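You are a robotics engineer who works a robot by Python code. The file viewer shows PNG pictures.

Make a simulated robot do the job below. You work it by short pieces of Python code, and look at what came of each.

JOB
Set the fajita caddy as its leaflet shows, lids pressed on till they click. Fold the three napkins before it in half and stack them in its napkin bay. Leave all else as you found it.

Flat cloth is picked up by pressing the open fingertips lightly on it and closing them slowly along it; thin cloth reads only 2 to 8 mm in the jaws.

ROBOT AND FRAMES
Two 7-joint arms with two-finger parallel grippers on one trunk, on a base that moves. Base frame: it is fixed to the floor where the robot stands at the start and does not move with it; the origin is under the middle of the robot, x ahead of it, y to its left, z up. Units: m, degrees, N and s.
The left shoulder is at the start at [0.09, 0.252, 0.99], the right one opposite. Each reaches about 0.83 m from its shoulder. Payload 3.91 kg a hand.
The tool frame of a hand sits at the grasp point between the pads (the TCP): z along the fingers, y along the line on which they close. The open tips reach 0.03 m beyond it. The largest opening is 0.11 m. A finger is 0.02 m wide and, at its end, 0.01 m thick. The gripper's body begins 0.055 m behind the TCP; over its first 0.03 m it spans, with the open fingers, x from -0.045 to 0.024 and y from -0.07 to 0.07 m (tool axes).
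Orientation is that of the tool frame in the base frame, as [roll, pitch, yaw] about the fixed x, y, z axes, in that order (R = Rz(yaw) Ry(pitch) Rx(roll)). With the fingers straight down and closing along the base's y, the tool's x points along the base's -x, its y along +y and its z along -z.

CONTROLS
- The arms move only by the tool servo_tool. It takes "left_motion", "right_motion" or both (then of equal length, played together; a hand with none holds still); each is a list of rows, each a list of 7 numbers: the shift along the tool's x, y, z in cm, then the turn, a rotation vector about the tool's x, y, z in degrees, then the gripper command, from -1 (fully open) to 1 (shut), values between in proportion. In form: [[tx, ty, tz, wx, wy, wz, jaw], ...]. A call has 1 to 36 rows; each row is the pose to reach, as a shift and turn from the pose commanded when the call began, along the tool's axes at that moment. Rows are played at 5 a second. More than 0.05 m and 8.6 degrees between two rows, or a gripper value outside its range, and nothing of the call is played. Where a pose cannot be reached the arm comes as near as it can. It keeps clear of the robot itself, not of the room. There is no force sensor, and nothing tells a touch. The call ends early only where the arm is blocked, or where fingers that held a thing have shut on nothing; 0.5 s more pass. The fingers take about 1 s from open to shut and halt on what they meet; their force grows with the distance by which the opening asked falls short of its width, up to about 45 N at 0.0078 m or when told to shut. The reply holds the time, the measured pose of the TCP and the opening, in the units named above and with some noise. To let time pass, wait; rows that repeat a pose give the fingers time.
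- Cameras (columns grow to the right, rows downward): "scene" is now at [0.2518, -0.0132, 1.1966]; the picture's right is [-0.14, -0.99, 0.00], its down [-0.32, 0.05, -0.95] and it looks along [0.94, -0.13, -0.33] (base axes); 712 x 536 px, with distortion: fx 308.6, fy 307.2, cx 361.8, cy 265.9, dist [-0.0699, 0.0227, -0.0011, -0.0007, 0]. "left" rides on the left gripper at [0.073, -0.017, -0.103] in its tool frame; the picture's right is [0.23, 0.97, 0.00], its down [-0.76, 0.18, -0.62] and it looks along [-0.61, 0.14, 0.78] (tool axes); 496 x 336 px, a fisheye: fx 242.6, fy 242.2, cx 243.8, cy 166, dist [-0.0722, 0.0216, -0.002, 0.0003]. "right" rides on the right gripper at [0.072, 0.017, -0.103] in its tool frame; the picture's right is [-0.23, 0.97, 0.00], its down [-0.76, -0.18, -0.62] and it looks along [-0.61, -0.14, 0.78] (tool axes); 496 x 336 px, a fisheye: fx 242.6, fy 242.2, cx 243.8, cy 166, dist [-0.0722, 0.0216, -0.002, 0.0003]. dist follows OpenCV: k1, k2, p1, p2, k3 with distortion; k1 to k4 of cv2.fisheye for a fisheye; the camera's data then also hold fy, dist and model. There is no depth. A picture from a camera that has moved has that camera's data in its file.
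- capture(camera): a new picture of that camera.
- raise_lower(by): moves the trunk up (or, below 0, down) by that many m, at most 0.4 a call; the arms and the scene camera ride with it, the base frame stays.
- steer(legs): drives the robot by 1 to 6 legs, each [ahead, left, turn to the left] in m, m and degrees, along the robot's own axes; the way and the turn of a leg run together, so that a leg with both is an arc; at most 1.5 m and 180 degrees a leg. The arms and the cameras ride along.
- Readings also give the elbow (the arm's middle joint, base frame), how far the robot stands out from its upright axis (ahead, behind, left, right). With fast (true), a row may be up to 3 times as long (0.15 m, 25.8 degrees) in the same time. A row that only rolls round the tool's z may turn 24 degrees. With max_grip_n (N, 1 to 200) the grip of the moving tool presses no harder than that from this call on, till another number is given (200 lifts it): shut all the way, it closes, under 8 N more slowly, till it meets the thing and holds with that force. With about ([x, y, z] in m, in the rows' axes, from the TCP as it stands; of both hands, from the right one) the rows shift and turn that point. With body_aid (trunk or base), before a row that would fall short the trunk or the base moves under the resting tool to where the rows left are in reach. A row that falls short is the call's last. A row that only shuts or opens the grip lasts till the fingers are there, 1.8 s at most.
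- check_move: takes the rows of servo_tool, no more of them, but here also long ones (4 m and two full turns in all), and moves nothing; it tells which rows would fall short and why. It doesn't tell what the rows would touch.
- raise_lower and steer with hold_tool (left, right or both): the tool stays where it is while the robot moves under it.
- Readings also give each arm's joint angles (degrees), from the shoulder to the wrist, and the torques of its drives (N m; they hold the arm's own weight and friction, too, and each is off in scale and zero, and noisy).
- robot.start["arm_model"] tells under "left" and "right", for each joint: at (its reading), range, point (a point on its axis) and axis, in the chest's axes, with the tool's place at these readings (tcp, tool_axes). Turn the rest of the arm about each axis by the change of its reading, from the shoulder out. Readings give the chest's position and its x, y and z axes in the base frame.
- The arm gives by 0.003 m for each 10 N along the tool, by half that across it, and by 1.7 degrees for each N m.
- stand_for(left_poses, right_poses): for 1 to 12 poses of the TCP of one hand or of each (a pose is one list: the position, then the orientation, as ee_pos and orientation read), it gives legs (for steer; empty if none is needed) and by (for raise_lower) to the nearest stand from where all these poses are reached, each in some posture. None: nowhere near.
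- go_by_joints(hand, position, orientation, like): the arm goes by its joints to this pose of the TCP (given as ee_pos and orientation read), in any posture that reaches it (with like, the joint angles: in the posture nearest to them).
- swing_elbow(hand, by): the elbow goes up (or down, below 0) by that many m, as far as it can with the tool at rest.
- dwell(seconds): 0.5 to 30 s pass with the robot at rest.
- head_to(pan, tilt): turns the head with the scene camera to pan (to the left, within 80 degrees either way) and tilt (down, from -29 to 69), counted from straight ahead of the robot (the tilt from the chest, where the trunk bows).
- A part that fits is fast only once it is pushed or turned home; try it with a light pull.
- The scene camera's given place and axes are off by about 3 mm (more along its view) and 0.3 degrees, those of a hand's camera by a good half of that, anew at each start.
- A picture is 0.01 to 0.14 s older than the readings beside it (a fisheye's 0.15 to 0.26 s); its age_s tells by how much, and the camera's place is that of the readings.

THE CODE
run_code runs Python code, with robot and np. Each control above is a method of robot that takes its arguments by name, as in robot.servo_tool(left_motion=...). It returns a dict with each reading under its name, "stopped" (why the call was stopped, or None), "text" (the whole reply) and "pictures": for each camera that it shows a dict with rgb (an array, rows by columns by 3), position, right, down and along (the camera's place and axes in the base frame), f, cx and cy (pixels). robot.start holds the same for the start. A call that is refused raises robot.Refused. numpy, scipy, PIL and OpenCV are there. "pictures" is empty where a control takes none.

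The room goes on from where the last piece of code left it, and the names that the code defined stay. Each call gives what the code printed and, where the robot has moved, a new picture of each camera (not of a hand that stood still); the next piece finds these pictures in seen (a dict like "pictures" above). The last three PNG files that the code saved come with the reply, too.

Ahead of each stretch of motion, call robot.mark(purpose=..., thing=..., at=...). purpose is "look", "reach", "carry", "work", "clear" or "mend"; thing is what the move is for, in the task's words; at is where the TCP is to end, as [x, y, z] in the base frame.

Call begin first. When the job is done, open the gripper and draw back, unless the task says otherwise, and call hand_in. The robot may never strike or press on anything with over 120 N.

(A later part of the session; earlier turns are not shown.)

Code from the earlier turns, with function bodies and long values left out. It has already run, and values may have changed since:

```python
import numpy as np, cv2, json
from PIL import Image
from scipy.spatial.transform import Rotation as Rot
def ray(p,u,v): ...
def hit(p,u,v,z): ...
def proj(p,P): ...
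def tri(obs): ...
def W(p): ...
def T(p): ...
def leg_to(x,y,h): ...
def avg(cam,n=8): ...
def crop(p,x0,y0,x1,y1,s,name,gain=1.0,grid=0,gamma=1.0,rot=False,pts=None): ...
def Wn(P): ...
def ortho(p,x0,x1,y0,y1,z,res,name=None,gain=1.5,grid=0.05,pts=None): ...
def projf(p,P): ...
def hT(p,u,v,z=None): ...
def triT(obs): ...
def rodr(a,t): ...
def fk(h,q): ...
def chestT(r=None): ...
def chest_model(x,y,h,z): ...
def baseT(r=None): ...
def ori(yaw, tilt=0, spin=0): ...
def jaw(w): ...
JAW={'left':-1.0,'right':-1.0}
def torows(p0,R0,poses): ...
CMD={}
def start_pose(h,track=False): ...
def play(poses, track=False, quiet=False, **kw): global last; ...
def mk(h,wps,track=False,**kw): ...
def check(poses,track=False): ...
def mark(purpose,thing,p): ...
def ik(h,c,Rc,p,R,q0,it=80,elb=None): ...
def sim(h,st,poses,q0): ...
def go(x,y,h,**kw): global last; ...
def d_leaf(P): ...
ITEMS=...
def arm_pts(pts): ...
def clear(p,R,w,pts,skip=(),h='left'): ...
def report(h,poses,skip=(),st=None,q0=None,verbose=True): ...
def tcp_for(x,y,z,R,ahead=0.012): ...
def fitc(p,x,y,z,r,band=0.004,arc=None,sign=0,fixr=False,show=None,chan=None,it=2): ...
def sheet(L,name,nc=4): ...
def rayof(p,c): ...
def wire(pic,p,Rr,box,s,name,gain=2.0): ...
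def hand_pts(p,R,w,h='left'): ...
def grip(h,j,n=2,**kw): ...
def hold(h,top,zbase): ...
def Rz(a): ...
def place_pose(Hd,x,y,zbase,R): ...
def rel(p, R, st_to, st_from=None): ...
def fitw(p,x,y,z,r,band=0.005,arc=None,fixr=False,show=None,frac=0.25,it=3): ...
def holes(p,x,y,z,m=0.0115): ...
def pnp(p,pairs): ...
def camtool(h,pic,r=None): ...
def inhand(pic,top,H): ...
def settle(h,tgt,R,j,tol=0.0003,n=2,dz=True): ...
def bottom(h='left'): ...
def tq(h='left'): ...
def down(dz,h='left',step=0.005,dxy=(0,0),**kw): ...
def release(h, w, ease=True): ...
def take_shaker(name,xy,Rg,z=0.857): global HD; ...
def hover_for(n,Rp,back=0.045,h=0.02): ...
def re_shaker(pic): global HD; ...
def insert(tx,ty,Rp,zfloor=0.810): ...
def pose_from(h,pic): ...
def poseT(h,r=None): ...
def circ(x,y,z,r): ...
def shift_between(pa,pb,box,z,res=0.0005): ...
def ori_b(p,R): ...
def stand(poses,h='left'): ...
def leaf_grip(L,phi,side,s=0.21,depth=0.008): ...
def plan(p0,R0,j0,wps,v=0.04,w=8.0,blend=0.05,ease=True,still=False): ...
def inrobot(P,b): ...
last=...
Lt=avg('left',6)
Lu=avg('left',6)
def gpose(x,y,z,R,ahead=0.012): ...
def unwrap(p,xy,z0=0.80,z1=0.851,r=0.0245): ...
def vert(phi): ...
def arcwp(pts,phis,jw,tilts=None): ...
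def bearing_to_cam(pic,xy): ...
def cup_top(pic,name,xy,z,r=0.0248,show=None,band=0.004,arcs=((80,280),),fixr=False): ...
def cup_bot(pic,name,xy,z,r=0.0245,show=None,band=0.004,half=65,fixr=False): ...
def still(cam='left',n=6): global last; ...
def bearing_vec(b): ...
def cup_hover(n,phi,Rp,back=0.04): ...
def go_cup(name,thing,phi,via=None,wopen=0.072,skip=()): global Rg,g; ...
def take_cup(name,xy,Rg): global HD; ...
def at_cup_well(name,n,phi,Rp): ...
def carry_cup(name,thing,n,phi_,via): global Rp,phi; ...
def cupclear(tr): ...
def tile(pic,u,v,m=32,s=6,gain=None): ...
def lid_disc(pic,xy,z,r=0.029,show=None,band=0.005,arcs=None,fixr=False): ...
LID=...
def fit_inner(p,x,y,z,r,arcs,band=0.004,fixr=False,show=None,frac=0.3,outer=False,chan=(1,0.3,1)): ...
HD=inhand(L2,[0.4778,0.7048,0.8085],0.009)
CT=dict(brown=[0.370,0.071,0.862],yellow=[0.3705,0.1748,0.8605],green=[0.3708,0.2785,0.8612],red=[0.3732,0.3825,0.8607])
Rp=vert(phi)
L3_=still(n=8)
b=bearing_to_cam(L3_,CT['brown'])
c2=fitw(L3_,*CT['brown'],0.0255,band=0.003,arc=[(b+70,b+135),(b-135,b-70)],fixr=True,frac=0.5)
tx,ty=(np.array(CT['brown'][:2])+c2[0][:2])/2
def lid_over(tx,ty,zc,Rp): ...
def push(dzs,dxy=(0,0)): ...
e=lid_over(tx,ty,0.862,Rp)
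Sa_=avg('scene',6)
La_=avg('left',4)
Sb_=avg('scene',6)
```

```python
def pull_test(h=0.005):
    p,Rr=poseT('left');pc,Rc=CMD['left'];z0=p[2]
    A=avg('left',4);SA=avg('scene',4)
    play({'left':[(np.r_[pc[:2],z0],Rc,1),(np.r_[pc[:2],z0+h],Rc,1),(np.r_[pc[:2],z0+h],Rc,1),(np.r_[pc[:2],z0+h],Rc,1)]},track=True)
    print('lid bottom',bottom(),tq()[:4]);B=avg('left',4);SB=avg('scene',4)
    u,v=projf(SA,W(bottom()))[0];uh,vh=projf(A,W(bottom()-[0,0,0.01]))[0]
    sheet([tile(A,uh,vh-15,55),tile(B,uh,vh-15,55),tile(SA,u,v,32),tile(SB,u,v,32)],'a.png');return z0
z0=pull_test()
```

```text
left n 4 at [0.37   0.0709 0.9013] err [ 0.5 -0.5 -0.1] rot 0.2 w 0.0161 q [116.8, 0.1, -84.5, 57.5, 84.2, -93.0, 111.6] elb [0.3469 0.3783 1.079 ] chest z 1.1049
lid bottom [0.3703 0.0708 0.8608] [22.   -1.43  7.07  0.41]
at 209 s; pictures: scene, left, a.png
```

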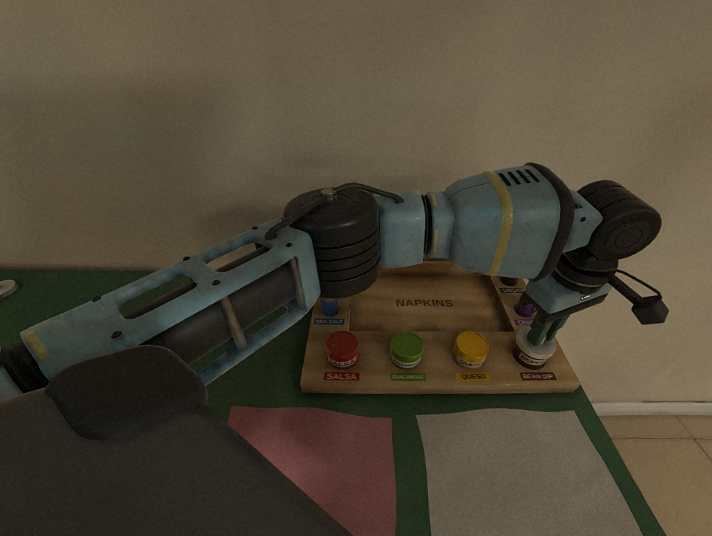

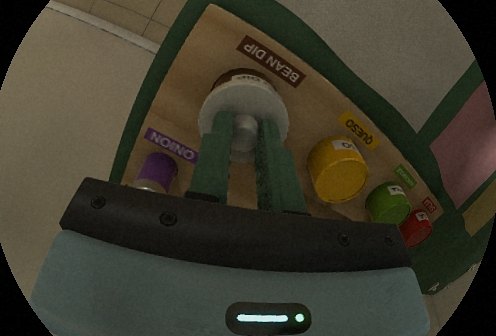

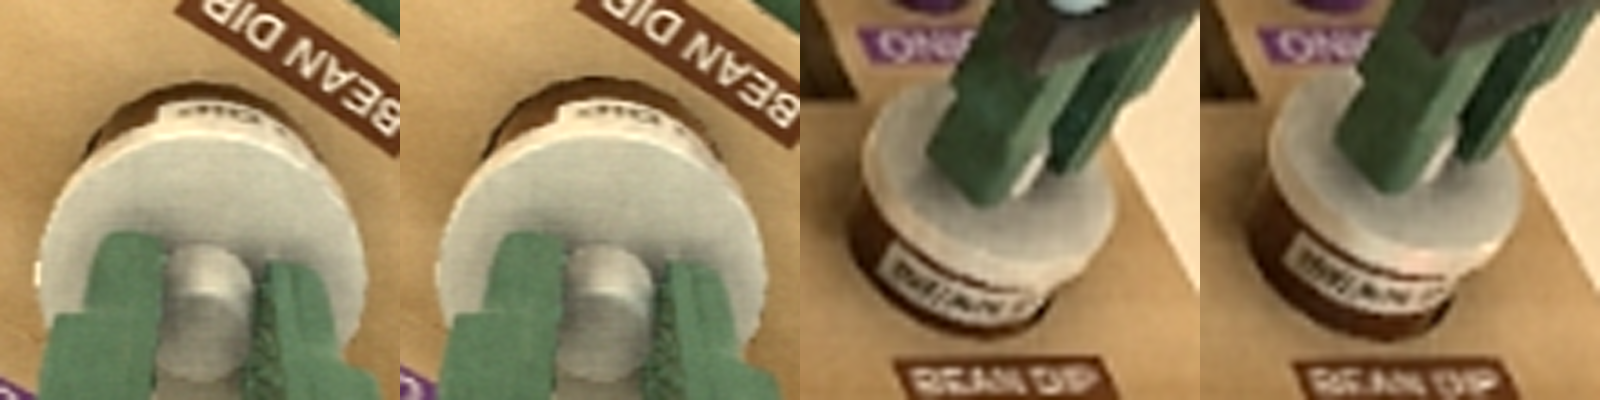

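```python
def lid_grasp(xy,R,zdisc=0.8085,gap=0.002):
    # lowest corner of the fingertips at the knob's axis, just above the disc
    tilt=np.degrees(np.arccos(-R[2,2]));k=min(1,tilt/25)
    tip=np.r_[xy,zdisc+gap]+R[:,0]*0.01*k;tip[2]=zdisc+gap+0.01*R[2,0]
    return tip-0.03*R[:,2]+R[:,1]*0.0005
def put_back_and_open(z0,w=0.04):
    pc,Rc=CMD['left'];p0=np.r_[pc[:2],z0-0.001]
    play({'left':[(p0+[0,0,0.002],Rc,1),(p0,Rc,1),(p0,Rc,1),(p0,Rc,jaw(w))]},track=True,quiet=True);print(poseT('left')[0],last['left_gripper_width'])
ITEMS['brown'][2:]=[0.029,0.882]
for n in ('lid2','lid3','lid4'): ITEMS[n]=[*LID[n],0.029,0.825]
d=lid_disc(Lt,hT(Lt,282,100,0.8085),0.8085);print(d);LID['lid2']=d[0][:2]
Rg=ori(50,40,-180);g=lid_grasp(LID['lid2'],Rg);pc,Rc=CMD['left'];p0=np.r_[pc[:2],z0-0.001]
def wps_to_lid(p0,Rc,g,Rg,mids,w=0.04):
    f=Rg[:,2]*[1,1,0];f/=max(np.linalg.norm(f),1e-6)
    return plan(p0,Rc,jaw(w),[(p0+[0,0,0.055],Rc,jaw(w))]+mids+[(g+[0,0,0.085]-f*0.05,Rg,jaw(w)),(g+[0,0,0.035]-f*0.022,Rg,jaw(w))],v=0.046,blend=0.03)
tr=wps_to_lid(p0,Rc,g,Rg,[(np.array([0.41,0.40,0.975]),vert(135),jaw(.04)),(np.array([0.47,0.78,0.96]),ori(60,18,-180),jaw(.04))])
res,q,e=report('left',tr+[(g,Rg,jaw(.04))],skip=('lid2','brown'));print(len(tr))
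pc0=CMD['left'];ck=check({'left':tr+[(g,Rg,jaw(.04))]},True);print(ck)
Rp=ori(-50,40,-180);f=lid_grasp(CT['yellow'][:2],Rp,0.8645)
t2=plan(g,Rg,1,[(g+[-0.02,-0.02,.1],Rg,1),(np.array([0.55,0.6,0.98]),ori(0,40,-180),1),(f+[-0.03,0.04,0.04],Rp,1),(f,Rp,1)]);report('left',t2,q0=q,skip=('lid2','yellow'))
```

```text
(array([0.5392, 1.1721, 0.8085]), 0.029206155798292503, 0.28)
{'leafH': (0.852, 24), 'leafA': (0.537, 24), 'wall': (0.075, 29), 'item': (0.059, 0, 'yellow')} ikerr 0.0002 q [ 130.  109. -119.   47.   79.  -38. -145.] elb [0.207 0.902 1.066]
29
every row is in reach
{'leafH': (0.869, 3), 'leafA': (0.533, 6), 'wall': (0.073, 15), 'item': (0.048, 21, 'blue')} ikerr 0.0002 q [ 109.   33.  -88.  120.   42.  -79. -106.] elb [0.417 0.556 1.04 ]
at 209 s; pictures: scene
```

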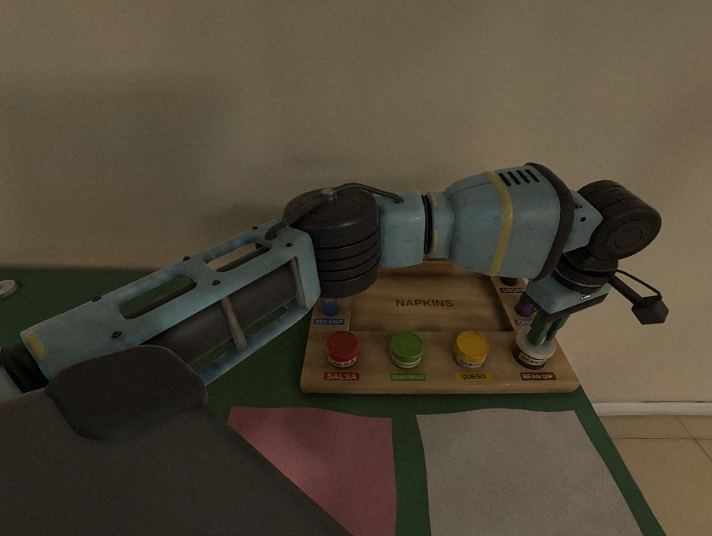

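```python
mark('work','lid',p0);put_back_and_open(z0)
mark('reach','lid',g);play({'left':tr},track=True)
L1=still();sh=[]
d1=lid_disc(L1,LID['lid2'],0.8085,show=sh,band=0.008,arcs=((60,300),));print(d1)
sheet(sh,'b.png');crop(L1,170,20,330,180,5,'a.png',2.0,10)
Sx=avg('scene',6);crop(Sx,290,250,590,400,4,'c.png',1.8)
```

```text
[0.3697 0.0707 0.8957] 0.0401
left n 29 at [0.5217 1.1455 0.876 ] err [ 3.8 -0.5  1.1] rot 0.4 w 0.0401 q [122.9, 114.9, -105.5, 59.2, 70.0, -44.8, -139.1] elb [0.1738 0.9135 1.081 ] chest z 1.1046
(array([0.5404, 1.1689, 0.8085]), 0.02924201069500408, 0.15)
at 217 s; pictures: scene, left, b.png, a.png, c.png
```

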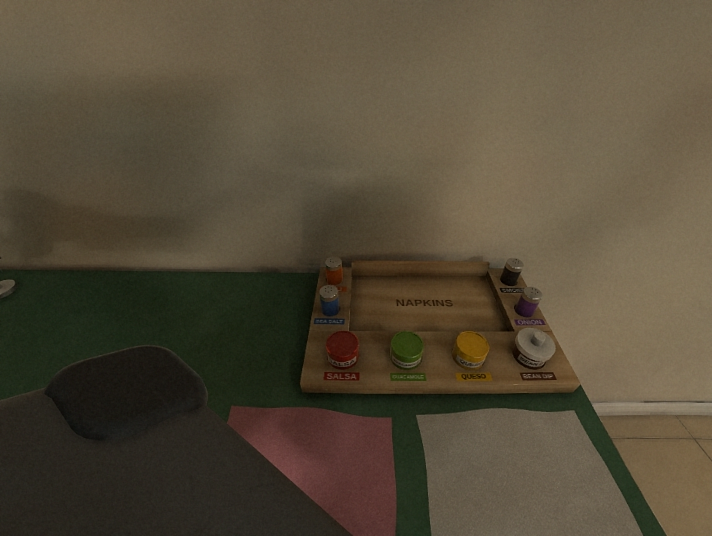

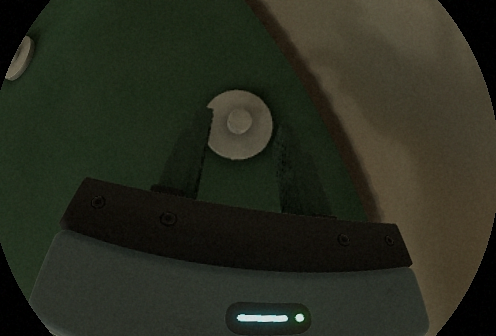

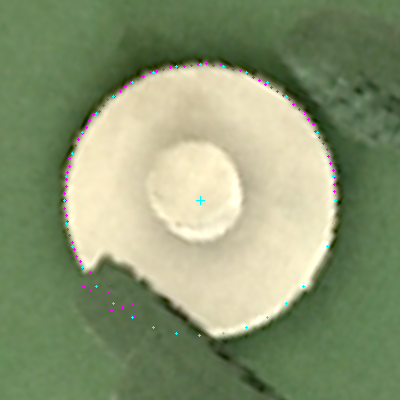

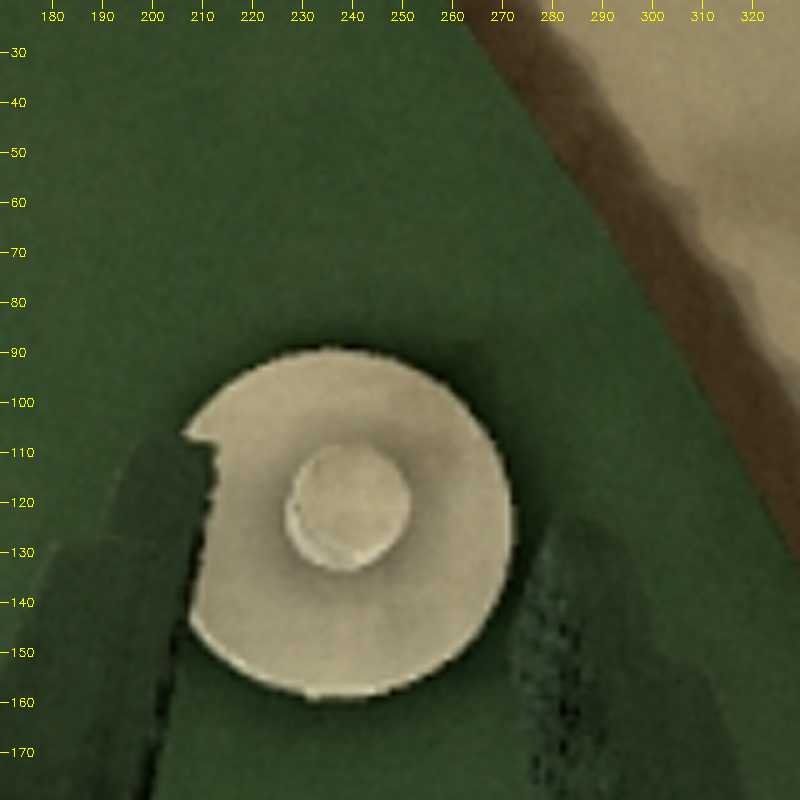

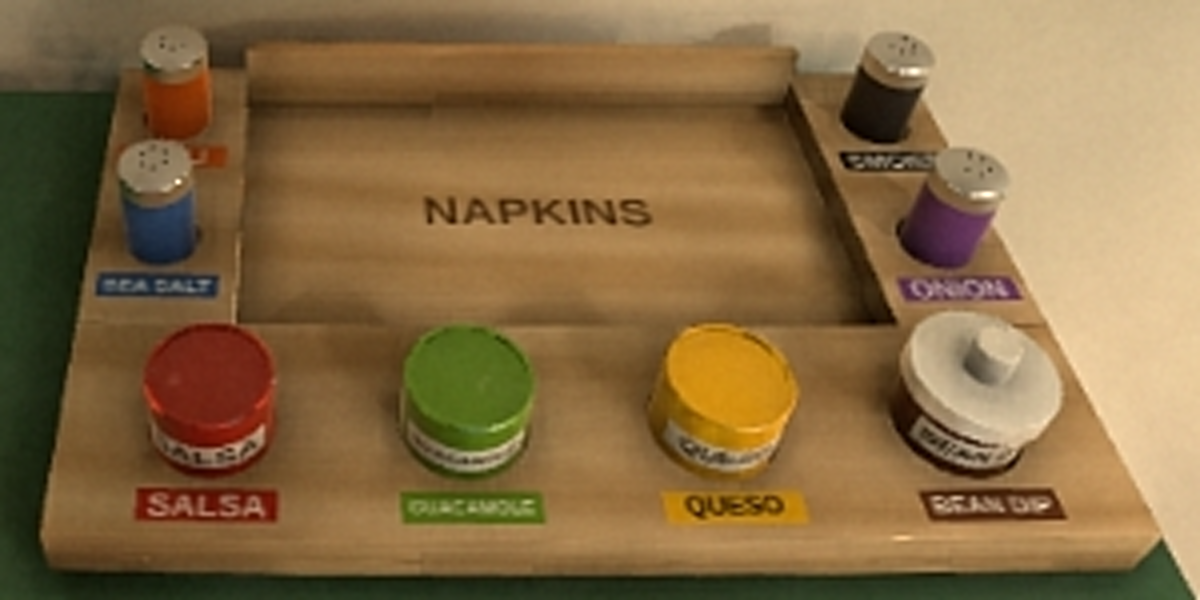

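```python
def take_lid(name,d1,Rg,zd):
    global HD
    g=lid_grasp(d1[0][:2],Rg,zd)
    mark('reach','lid',g)
    play({'left':mk('left',[(g+[0,0,0.012],Rg,jaw(.036)),(g,Rg,jaw(.03))],v=0.025,blend=0.005)+[(g,Rg,1.0)]},max_grip_n=45)
    pic=avg('left',6);sh=[];p,Rr=poseT('left');fb=np.degrees(np.arctan2(Rr[1,0],Rr[0,0]))
    f=fitc(pic,*d1[0][:2],zd,0.029,band=0.004,arc=[(fb-75,fb+85),(fb+168,fb+196)],sign=-1,chan=[1,.3,1],show=sh,it=3)
    cz=T(pic['position'])[2];z=cz-(cz-zd)*0.0289/f[1];print(f,'z by radius',z)
    z=(z+zd)/2;top=hT(*rayof(pic,f[0]),z);HD=inhand(pic,top,0.009);print(top,HD);ITEMS.pop(name,None)
    sheet(sh,'b.png');crop(pic,170,40,330,200,5,'a.png',2.0,10)
    assert 0.013<last['left_gripper_width']<0.02
    return pic
L2=take_lid('lid2',d1,Rg,0.8095)
```

```text
left n 3 at [0.5337 1.1593 0.8413] err [ 0.4 -0.4  0.4] rot 0.5 w 0.0158 q [128.7, 109.1, -117.9, 47.9, 78.2, -37.8, -143.5] elb [0.2054 0.9028 1.0681] chest z 1.1046
(array([0.5408, 1.1687, 0.8095]), 0.02923802935444749, 0.1) z by radius 0.8113197471431823
[0.5407 1.1686 0.8104] {'top': array([-0.011 , -0.0008,  0.0311]), 'H': 0.009}
at 218 s; pictures: scene, left, b.png, a.png
```

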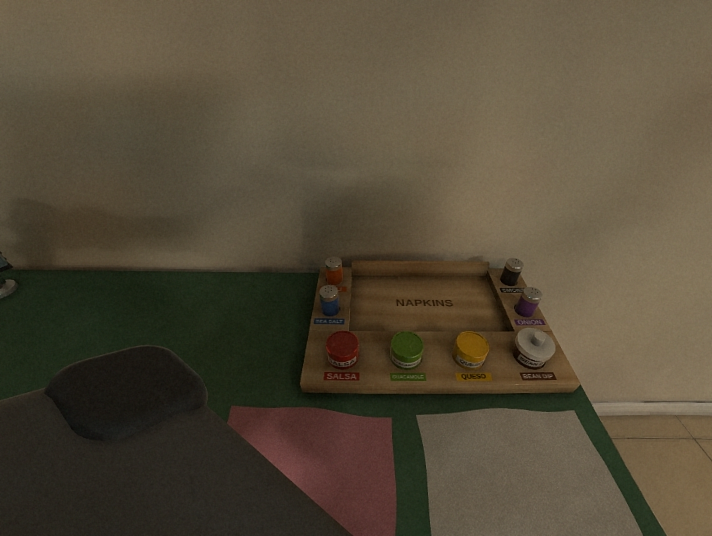

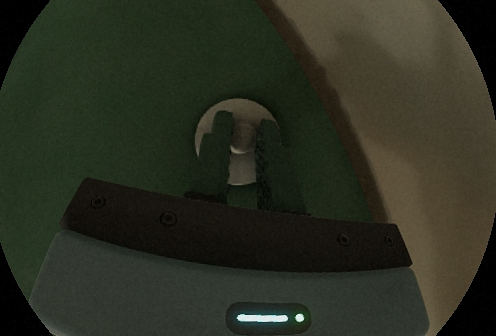

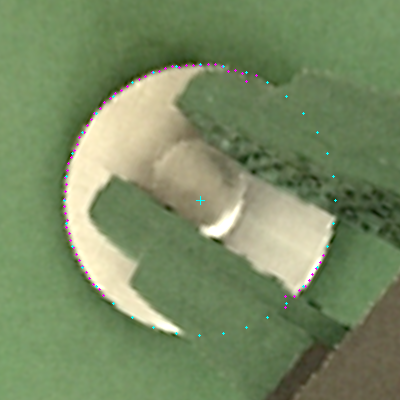

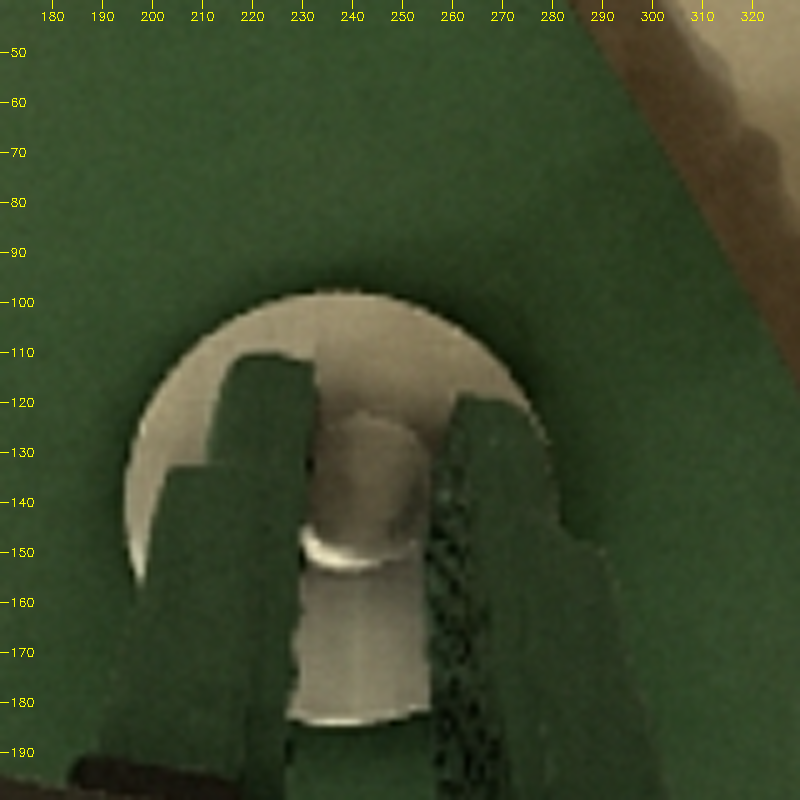

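```python
def carry_lid(cup,Rp_,mids,lift=(-0.015,-0.015,0.10),go_=True):
    global Rp
    Rp=Rp_;f=Rp[:,2]*[1,1,0];f/=np.linalg.norm(f)
    hv=place_pose(HD,*(np.array(CT[cup][:2])-0.046*f[:2]),CT[cup][2]+0.024,Rp);fin=place_pose(HD,*CT[cup][:2],0.855,Rp);p,Rr=poseT('left')
    tr=mk('left',[(p+lift,Rg,1)]+mids+[(hv+[0,0.05,0.035],Rp,1),(hv,Rp,1)],v=0.046,blend=0.03)
    res,_,e=report('left',tr+[(fin+[0,0,.008],Rp,1)],skip=(cup,));ck=check({'left':tr+[(fin,Rp,1),(fin-[0,0,0.014],Rp,1)]});m=cupclear(tr);print(ck,m)
    assert ck.startswith('every') and m[0]>0.015 and res['item'][0]>0.012 and res['wall'][0]>0.015
    mark('carry','lid',fin);play({'left':tr})
    pic=still(n=8);sh=[];b=bearing_to_cam(pic,CT[cup])
    c1=fitc(pic,*CT[cup],0.0255,band=0.006,arc=[(b+75,b+285)],sign=-1,chan=CH2[cup],show=sh,it=3);print(c1)
    c2=fitc(pic,*c1[0],0.0255,band=0.002,arc=[(b+75,b+285)],sign=-1,chan=CH2[cup],fixr=True,show=sh);print(c2)
    sheet(sh,'b.png');crop(pic,170,10,330,200,5,'a.png',2.0,10);return pic,c1,c2
CH2=dict(yellow=[0.5,0.5,-2],green=[-1,1,0],red=[1,-1.3,0])
L3_,c1,c2=carry_lid('yellow',ori(-50,40,-180),[(np.array([0.52,0.62,0.975]),ori(0,40,-180),1)])
```

```text
{'leafH': (0.871, 4), 'leafA': (0.527, 6), 'wall': (0.081, 0), 'item': (0.055, 23, 'green')} ikerr 0.0184 q [ 110.   33.  -87.  120.   43.  -80. -106.] elb [0.417 0.555 1.042]
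left hand would fall short: row 18, 19, 20, 21, 22, 23, 24 (row 18: joint 4 at its end (1 is at the shoulder); short by 0.043 m and 5.0 degrees; another posture of the arm reaches the last pose; with body_aid the robot looks for a place from which the rows are in reach) (np.float64(0.023500000000000076), 'yellow')
Traceback (most recent call last):
  File "code90", line 15, in <module>
    L3_,c1,c2=carry_lid('yellow',ori(-50,40,-180),[(np.array([0.52,0.62,0.975]),ori(0,40,-180),1)])
              ~~~~~~~~~^^^^^^^^^^^^^^^^^^^^^^^^^^^^^^^^^^^^^^^^^^^^^^^^^^^^^^^^^^^^^^^^^^^^^^^^^^^^
  File "code90", line 8, in carry_lid
    assert ck.startswith('every') and m[0]>0.015 and res['item'][0]>0.012 and res['wall'][0]>0.015
           ^^^^^^^^^^^^^^^^^^^^^^^^^^^^^^^^^^^^^^^^^^^^^^^^^^^^^^^^^^^^^^^^^^^^^^^^^^^^^^^^^^^^^^^
AssertionError
at 218 s; pictures: scene
```

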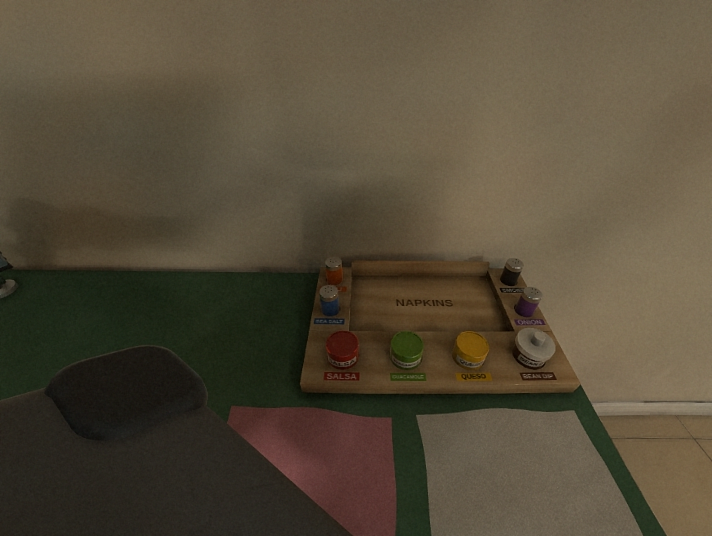

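```python
L3_,c1,c2=carry_lid('yellow',ori(-52,40,-180),[(np.array([0.555,0.70,0.975]),ori(10,40,-180),1),(np.array([0.50,0.36,0.985]),ori(-30,40,-180),1)])
```

```text
{'leafH': (0.875, 2), 'leafA': (0.542, 5), 'wall': (0.066, 11), 'item': (0.054, 24, 'green')} ikerr 0.0001 q [ 109.   34.  -87.  120.   43.  -78. -108.] elb [0.417 0.56  1.042]
every row is in reach (np.float64(0.023500000000000076), 'yellow')
left n 26 at [0.3288 0.2207 0.9224] err [-5.6  1.  -2. ] rot 0.3 w 0.0154 q [112.2, 36.9, -87.3, 131.1, 45.0, -83.2, -102.4] elb [0.42   0.5767 1.0571] chest z 1.1052
(array([0.3697, 0.176 , 0.8605]), 0.02548502275075003, 0.27)
(array([0.3697, 0.1759, 0.8605]), 0.0255, 0.26)
at 224 s; pictures: scene, left, b.png, a.png
```

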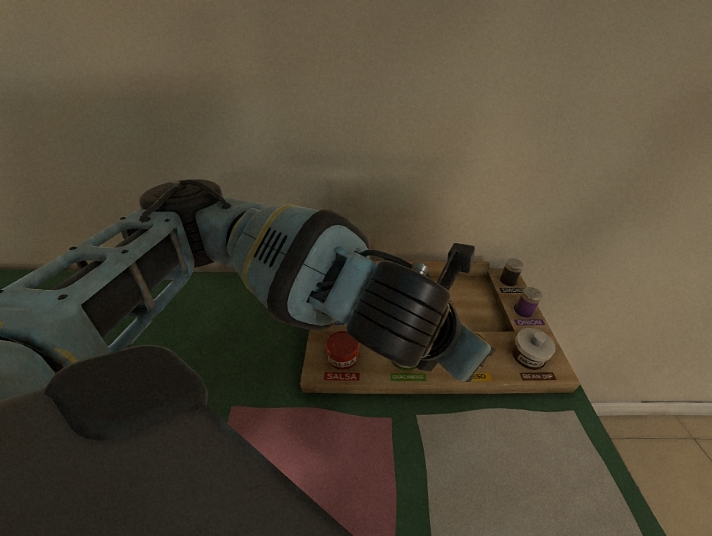

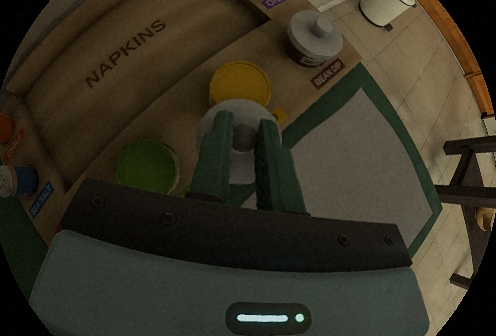

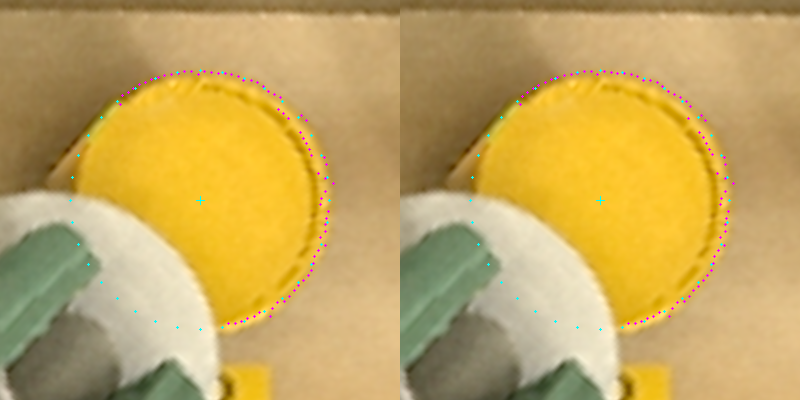

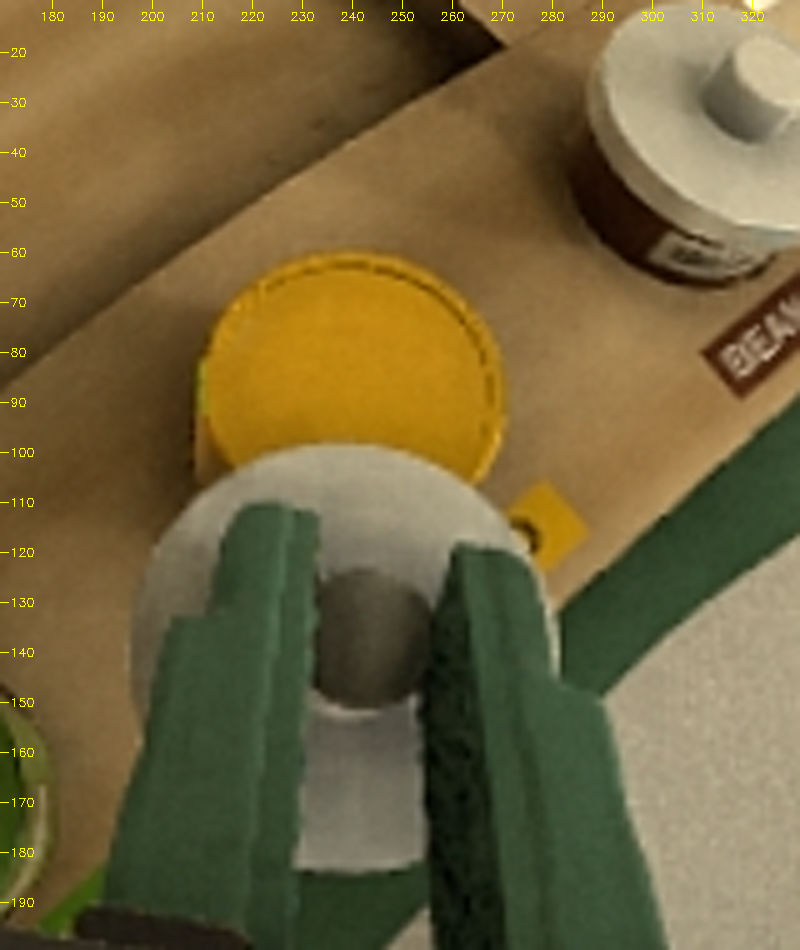

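```python
def fit_lid(tx,ty,zc):
    mark('work','lid',place_pose(HD,tx,ty,0.855,Rp))
    e=lid_over(tx,ty,zc,Rp);t0=tq()
    push([0.002,0.006,0.009],e*0.8)
    give=poseT('left')[0][2]-CMD['left'][0][2]
    if give>0.003 or bottom()[2]>zc-0.002:
        print('NOT ON');pic=avg('left',4);crop(pic,170,40,330,200,5,'a.png',2.0,10);return None
    push([0.003,0.006,0.009,0.012,0.014,0.014]);print('dtq',tq()-t0)
    return pull_test()
z0=fit_lid(0.3698,0.1756,0.8605)
```

```text
left n 4 at [0.3624 0.185  0.9046] err [0.4 0.8 0.2] rot 0.3 w 0.0156 q [110.8, 34.0, -88.0, 120.6, 44.0, -77.3, -107.6] elb [0.4182 0.5605 1.049 ] chest z 1.1052
off mm [-0.341  -0.7717]
lid bottom [0.3697 0.175  0.8568] give mm [0.3 0.1 1.3] rot [-0.   0.  -0.3] tq [14.28  0.44  7.46  1.61] w 0.0154
lid bottom [0.3692 0.175  0.8552] give mm [-0.7  0.8 13.5] rot [-1.1 -0.6 -0.1] tq [ 2.17 -0.72 -2.34 -0.25] w 0.0157
dtq [-13.28   0.08 -10.34  -1.7    2.74  -0.73  -0.08]
left n 4 at [0.3615 0.1836 0.8997] err [-0.2  0.1 -0.2] rot 0.2 w 0.0157 q [110.1, 33.6, -88.2, 120.3, 43.2, -77.6, -107.2] elb [0.4182 0.5583 1.045 ] chest z 1.1053
lid bottom [0.3693 0.1752 0.8597] [16.88 -0.1   8.79  1.83]
at 228 s; pictures: scene, left, a.png
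```

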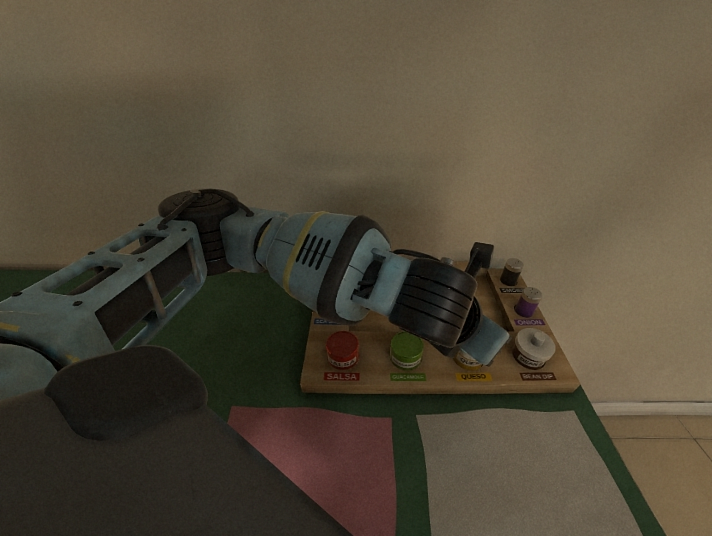

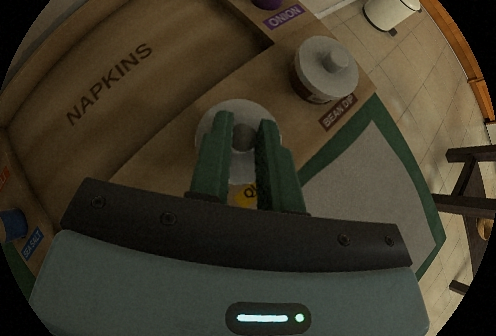

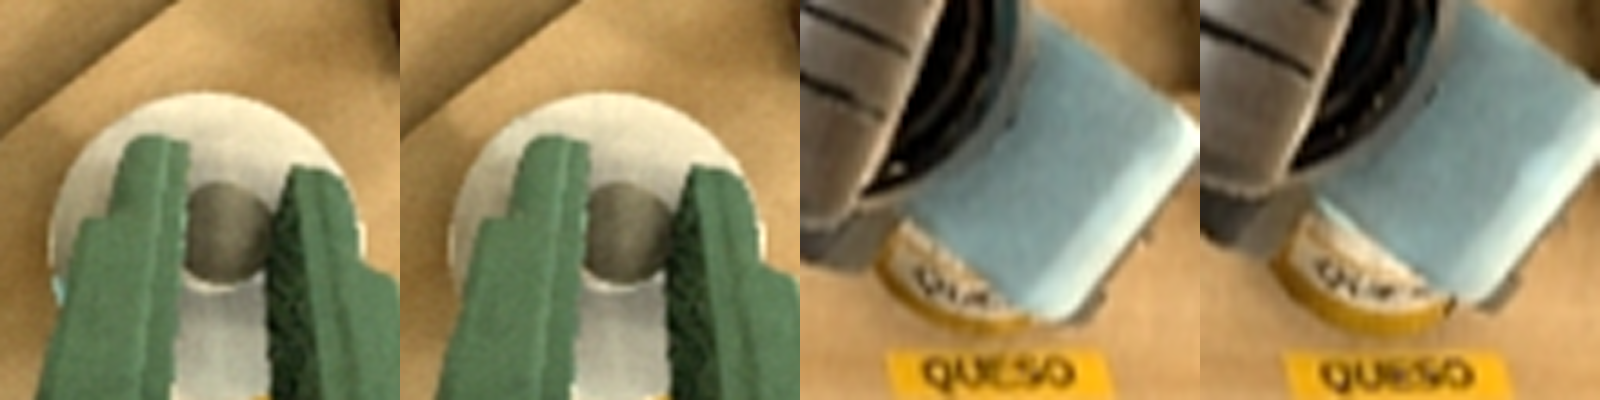

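```python
ITEMS['yellow'][2:]=[0.029,0.881]
d=lid_disc(Lu,hT(Lu,134,35,0.807),0.807);print(d);LID['lid3']=d[0][:2]
d=lid_disc(Lt,hT(Lt,103,63,0.807),0.807);print(d);LID['lid4']=d[0][:2]
for n in ('lid3','lid4'): ITEMS[n]=[*LID[n],0.029,0.825]
stF=(-0.066,0.592,-12)
Rg=ori(52,44,-180);g=lid_grasp(LID['lid3'],Rg)
pc,Rc=CMD['left'];p0=np.r_[pc[:2],z0-0.001]
midF=np.array([0.43,1.10,0.97]);RmF=ori(38,42,-180);mid,Rm=rel(midF,RmF,stF);print(mid)
tr=plan(p0,Rc,jaw(.04),[(p0+[0.005,0,0.06],Rc,jaw(.04)),(np.array([0.51,0.36,0.985]),ori(-28,40,-180),jaw(.04)),(mid,Rm,jaw(.04))],v=0.046,blend=0.03)
res,q,e=report('left',tr,skip=('yellow',));ck=check({'left':tr},True);print(ck)
t2=plan(midF,RmF,jaw(.04),[(g+[-0.02,-0.025,0.04],Rg,jaw(.04)),(g,Rg,jaw(.04))]);report('left',t2,st=(*stF,1.104),q0=q,skip=('lid3',))
assert ck.startswith('every') and res['item'][0]>0.012 and res['wall'][0]>0.015
mark('work','lid',p0);put_back_and_open(z0)
mark('reach','lid',g);play({'left':tr},track=True)
go(*stF)
```

```text
(array([0.5183, 1.4187, 0.807 ]), 0.029323549423627488, 0.18)
(array([0.3462, 1.3981, 0.807 ]), 0.029564264145396764, 0.2)
[0.5412 0.7039 0.97  ]
{'leafH': (0.937, 14), 'leafA': (0.624, 14), 'wall': (0.072, 14), 'item': (0.053, 0, 'brown')} ikerr 0.0 q [ 114.  108.  -82.  127.   53.  -77. -106.] elb [0.214 0.9   1.107]
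every row is in reach
{'leafH': (0.78, 0), 'leafA': (0.446, 1), 'wall': (0.045, 9), 'item': (0.065, 9, 'lid4')} ikerr 0.0002 q [ 101.   80. -102.   39.   83.  -32. -142.] elb [0.194 1.124 1.066]
[0.3614 0.1835 0.8935] 0.0397
left n 15 at [0.542  0.7033 0.9718] err [ 0.9 -0.6  1.8] rot 0.2 w 0.0397 q [118.0, 107.5, -85.0, 127.0, 52.5, -78.2, -107.0] elb [0.2141 0.9001 1.101 ] chest z 1.1063
base [ -0.0712   0.5895 -12.1   ] None t 235.1 [0.51, 0.3, 0.64, 0.57]
at 235 s; pictures: scene, right, left
```

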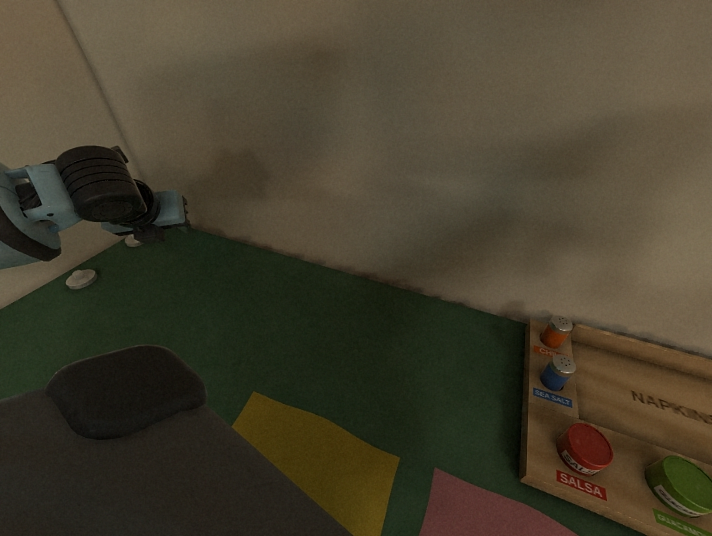

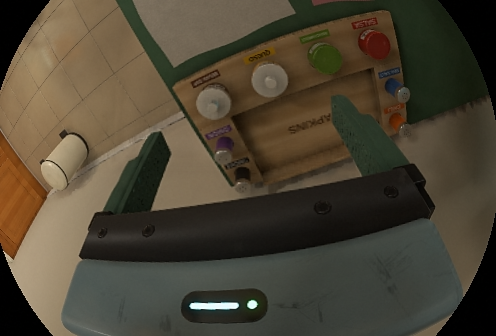

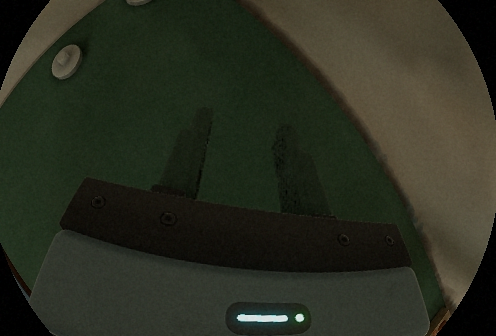

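```python
f=np.r_[bearing_vec(52),0]
tr=mk('left',[(g+[0,0,0.075]-f*0.07,Rg,jaw(.04)),(g+[0,0,0.035]-f*0.022,Rg,jaw(.04))],v=0.046,blend=0.03)
res,q,e=report('left',tr+[(g,Rg,jaw(.04))],skip=('lid3',));ck=check({'left':tr+[(g,Rg,jaw(.04))]});print(ck)
assert ck.startswith('every') and res['wall'][0]>0.015
play({'left':tr})
L1=still();sh=[]
d1=lid_disc(L1,LID['lid3'],0.8085,show=sh,band=0.01,arcs=((60,300),));print(d1)
sheet(sh,'b.png')
```

```text
{'leafH': (0.778, 0), 'leafA': (0.443, 1), 'wall': (0.045, 9), 'item': (0.065, 9, 'lid4')} ikerr 0.0002 q [ 106.   80. -105.   39.   85.  -31. -143.] elb [0.198 1.122 1.069]
every row is in reach
left n 9 at [0.4971 1.3904 0.8732] err [ 0.4  0.1 -0.8] rot 0.4 w 0.0397 q [109.7, 89.4, -98.3, 55.1, 69.6, -38.6, -133.6] elb [0.1533 1.1407 1.0861] chest z 1.106
(array([0.5147, 1.4184, 0.8085]), 0.02920827438752821, 0.18)
at 239 s; pictures: scene, left, b.png
```

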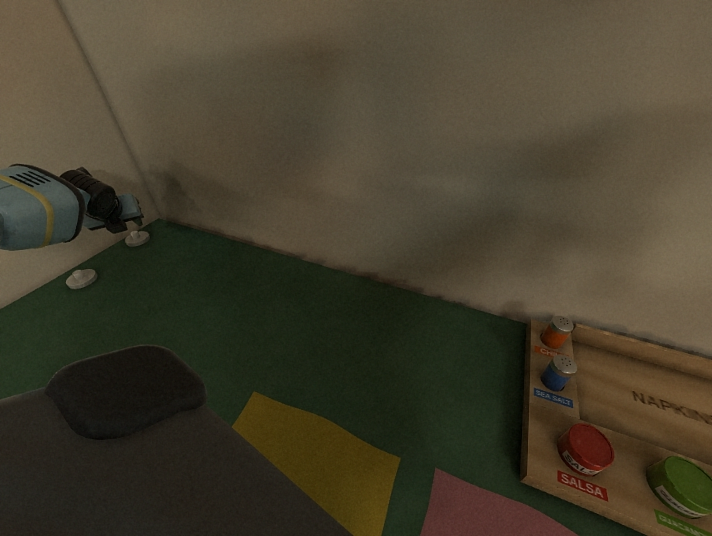

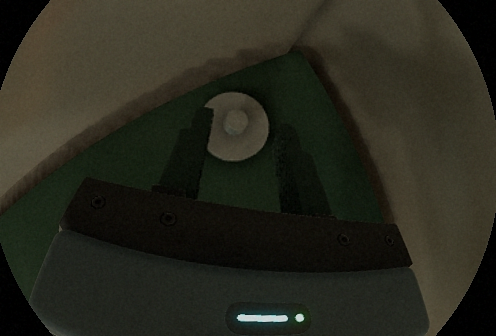

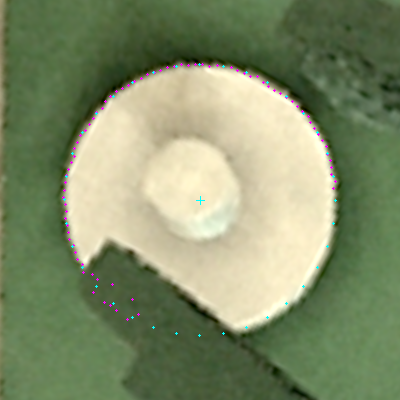

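```python
L2=take_lid('lid3',d1,Rg,0.8098)
Image.open('b.png').save('c.png')
L3_,c1,c2=carry_lid('green',ori(-52,44,-180),[(np.array([0.52,1.08,0.96]),ori(30,44,-180),1),(np.array([0.54,0.78,0.975]),ori(-2,44,-180),1),(np.array([0.44,0.48,0.985]),ori(-38,44,-180),1)],lift=(-0.02,-0.03,0.08))
```

```text
left n 3 at [0.507  1.4082 0.8407] err [0.3 0.8 0.4] rot 0.3 w 0.0156 q [103.5, 81.9, -100.5, 41.3, 81.2, -31.6, -140.7] elb [0.1898 1.1263 1.069 ] chest z 1.106
(array([0.5147, 1.4192, 0.8098]), 0.02898683670056963, 0.15) z by radius 0.8102661353961527
[0.5146 1.4192 0.81  ] {'top': array([-0.0118, -0.0006,  0.0313]), 'H': 0.009}
{'leafH': (0.851, 6), 'leafA': (0.48, 5), 'wall': (0.066, 0), 'item': (0.056, 26, 'red')} ikerr 0.0001 q [ 114.   -6.  -94.   91.   44.  -66. -112.] elb [0.358 0.691 1.06 ]
every row is in reach (np.float64(0.02419999999999989), 'green')
left n 28 at [0.3345 0.3253 0.9258] err [0.6 0.4 0.9] rot 0.2 w 0.0154 q [116.9, -1.8, -93.3, 103.8, 44.3, -71.9, -106.4] elb [0.3684 0.7139 1.077 ] chest z 1.1066
(array([0.3707, 0.2807, 0.8612]), 0.025429542379825133, 0.11)
(array([0.3706, 0.2808, 0.8612]), 0.0255, 0.1)
at 247 s; pictures: scene, left, c.png, b.png, a.png
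```

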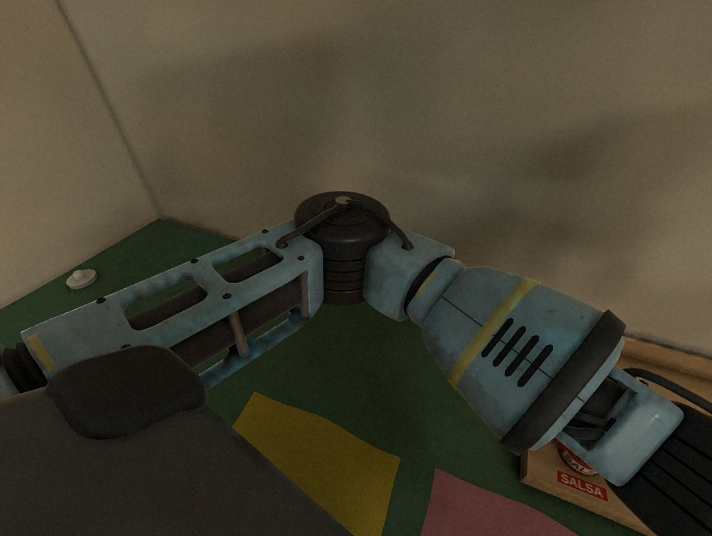

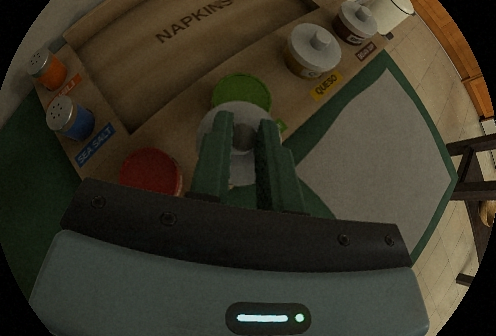

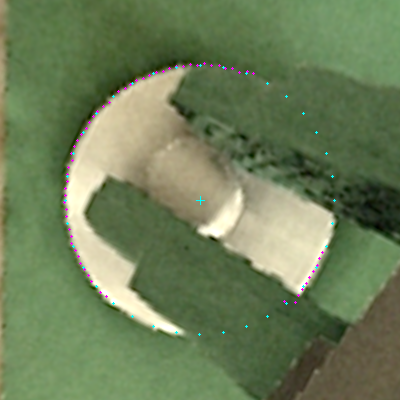

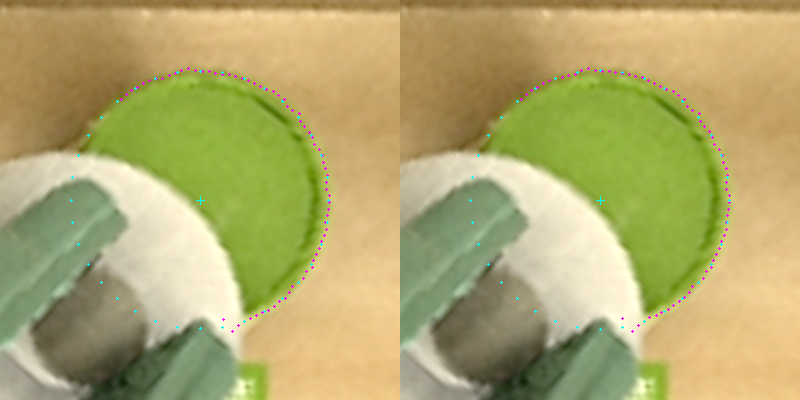

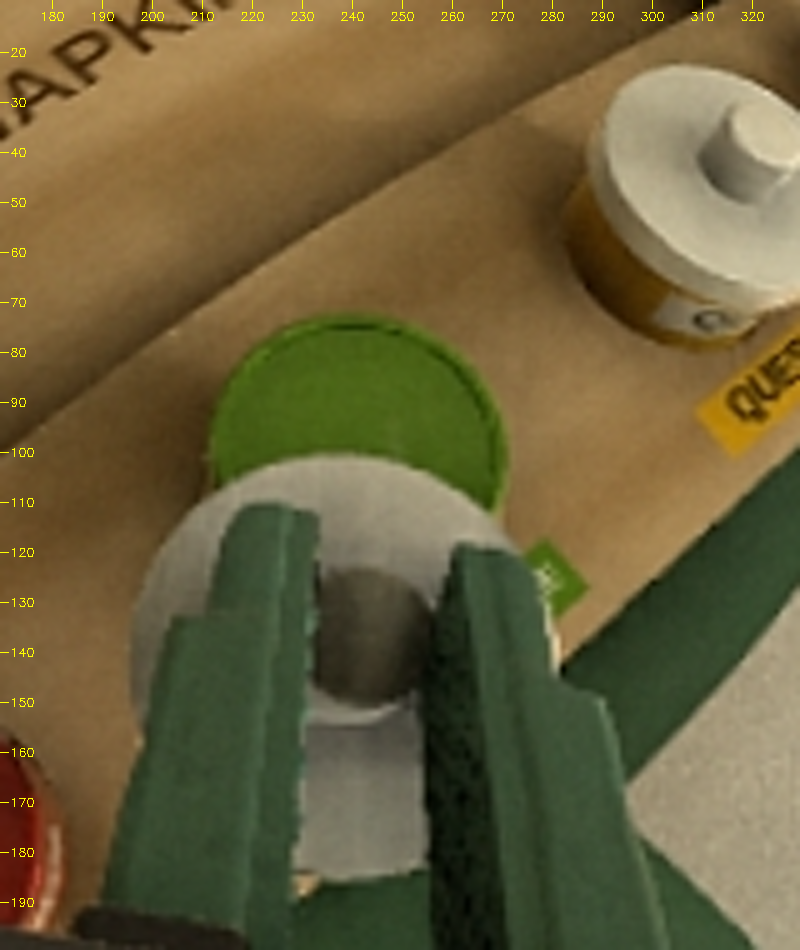

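```python
def pull_test(h=0.005):
    p,Rr=poseT('left');pc,Rc=CMD['left'];z0=p[2]
    A=avg('left',4);SA=avg('scene',4);RA=avg('right',6)
    play({'left':[(np.r_[pc[:2],z0],Rc,1),(np.r_[pc[:2],z0+h],Rc,1),(np.r_[pc[:2],z0+h],Rc,1),(np.r_[pc[:2],z0+h],Rc,1)]},track=True)
    print('lid bottom',bottom(),tq()[:4]);B=avg('left',4);SB=avg('scene',4);RB=avg('right',6)
    u,v=projf(SA,W(bottom()))[0];uh,vh=projf(A,W(bottom()-[0,0,0.01]))[0];ur,vr=projf(RA,W(bottom()-[0,0,0.01]))[0]
    sheet([tile(A,uh,vh-15,55),tile(SA,u,v,36),tile(RA,ur,vr,28),tile(B,uh,vh-15,55),tile(SB,u,v,36),tile(RB,ur,vr,28)],'a.png',3);return z0
z0=fit_lid(0.3707,0.2806,0.8612)
```

```text
left n 4 at [0.3626 0.2905 0.9046] err [ 0.6 -0.2 -0.3] rot 0.3 w 0.0154 q [114.8, -5.9, -94.4, 91.9, 44.6, -65.7, -111.5] elb [0.3584 0.692  1.064 ] chest z 1.1065
off mm [-0.3593  0.2338]
lid bottom [0.3711 0.2804 0.8571] give mm [ 0.8 -0.4  0.9] rot [-0.1  0.2  0.1] tq [14.91 -1.05  7.56  1.77] w 0.0154
lid bottom [0.3711 0.2798 0.8557] give mm [ 0.1 -0.1 13.2] rot [-1.3 -0.9  0.1] tq [ 3.62 -0.84 -2.44  0.87] w 0.0154
dtq [-12.81   0.2  -10.99  -0.54   3.08  -0.9    0.07]
left n 4 at [0.3624 0.2903 0.8993] err [ 0.7 -0.6 -0.8] rot 0.2 w 0.0154 q [114.2, -5.9, -94.8, 91.8, 43.7, -65.4, -111.2] elb [0.3585 0.6919 1.061 ] chest z 1.1066
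lid bottom [0.371  0.2801 0.8596] [17.22 -1.68  9.08  0.6 ]
at 251 s; pictures: scene, left, a.png
```

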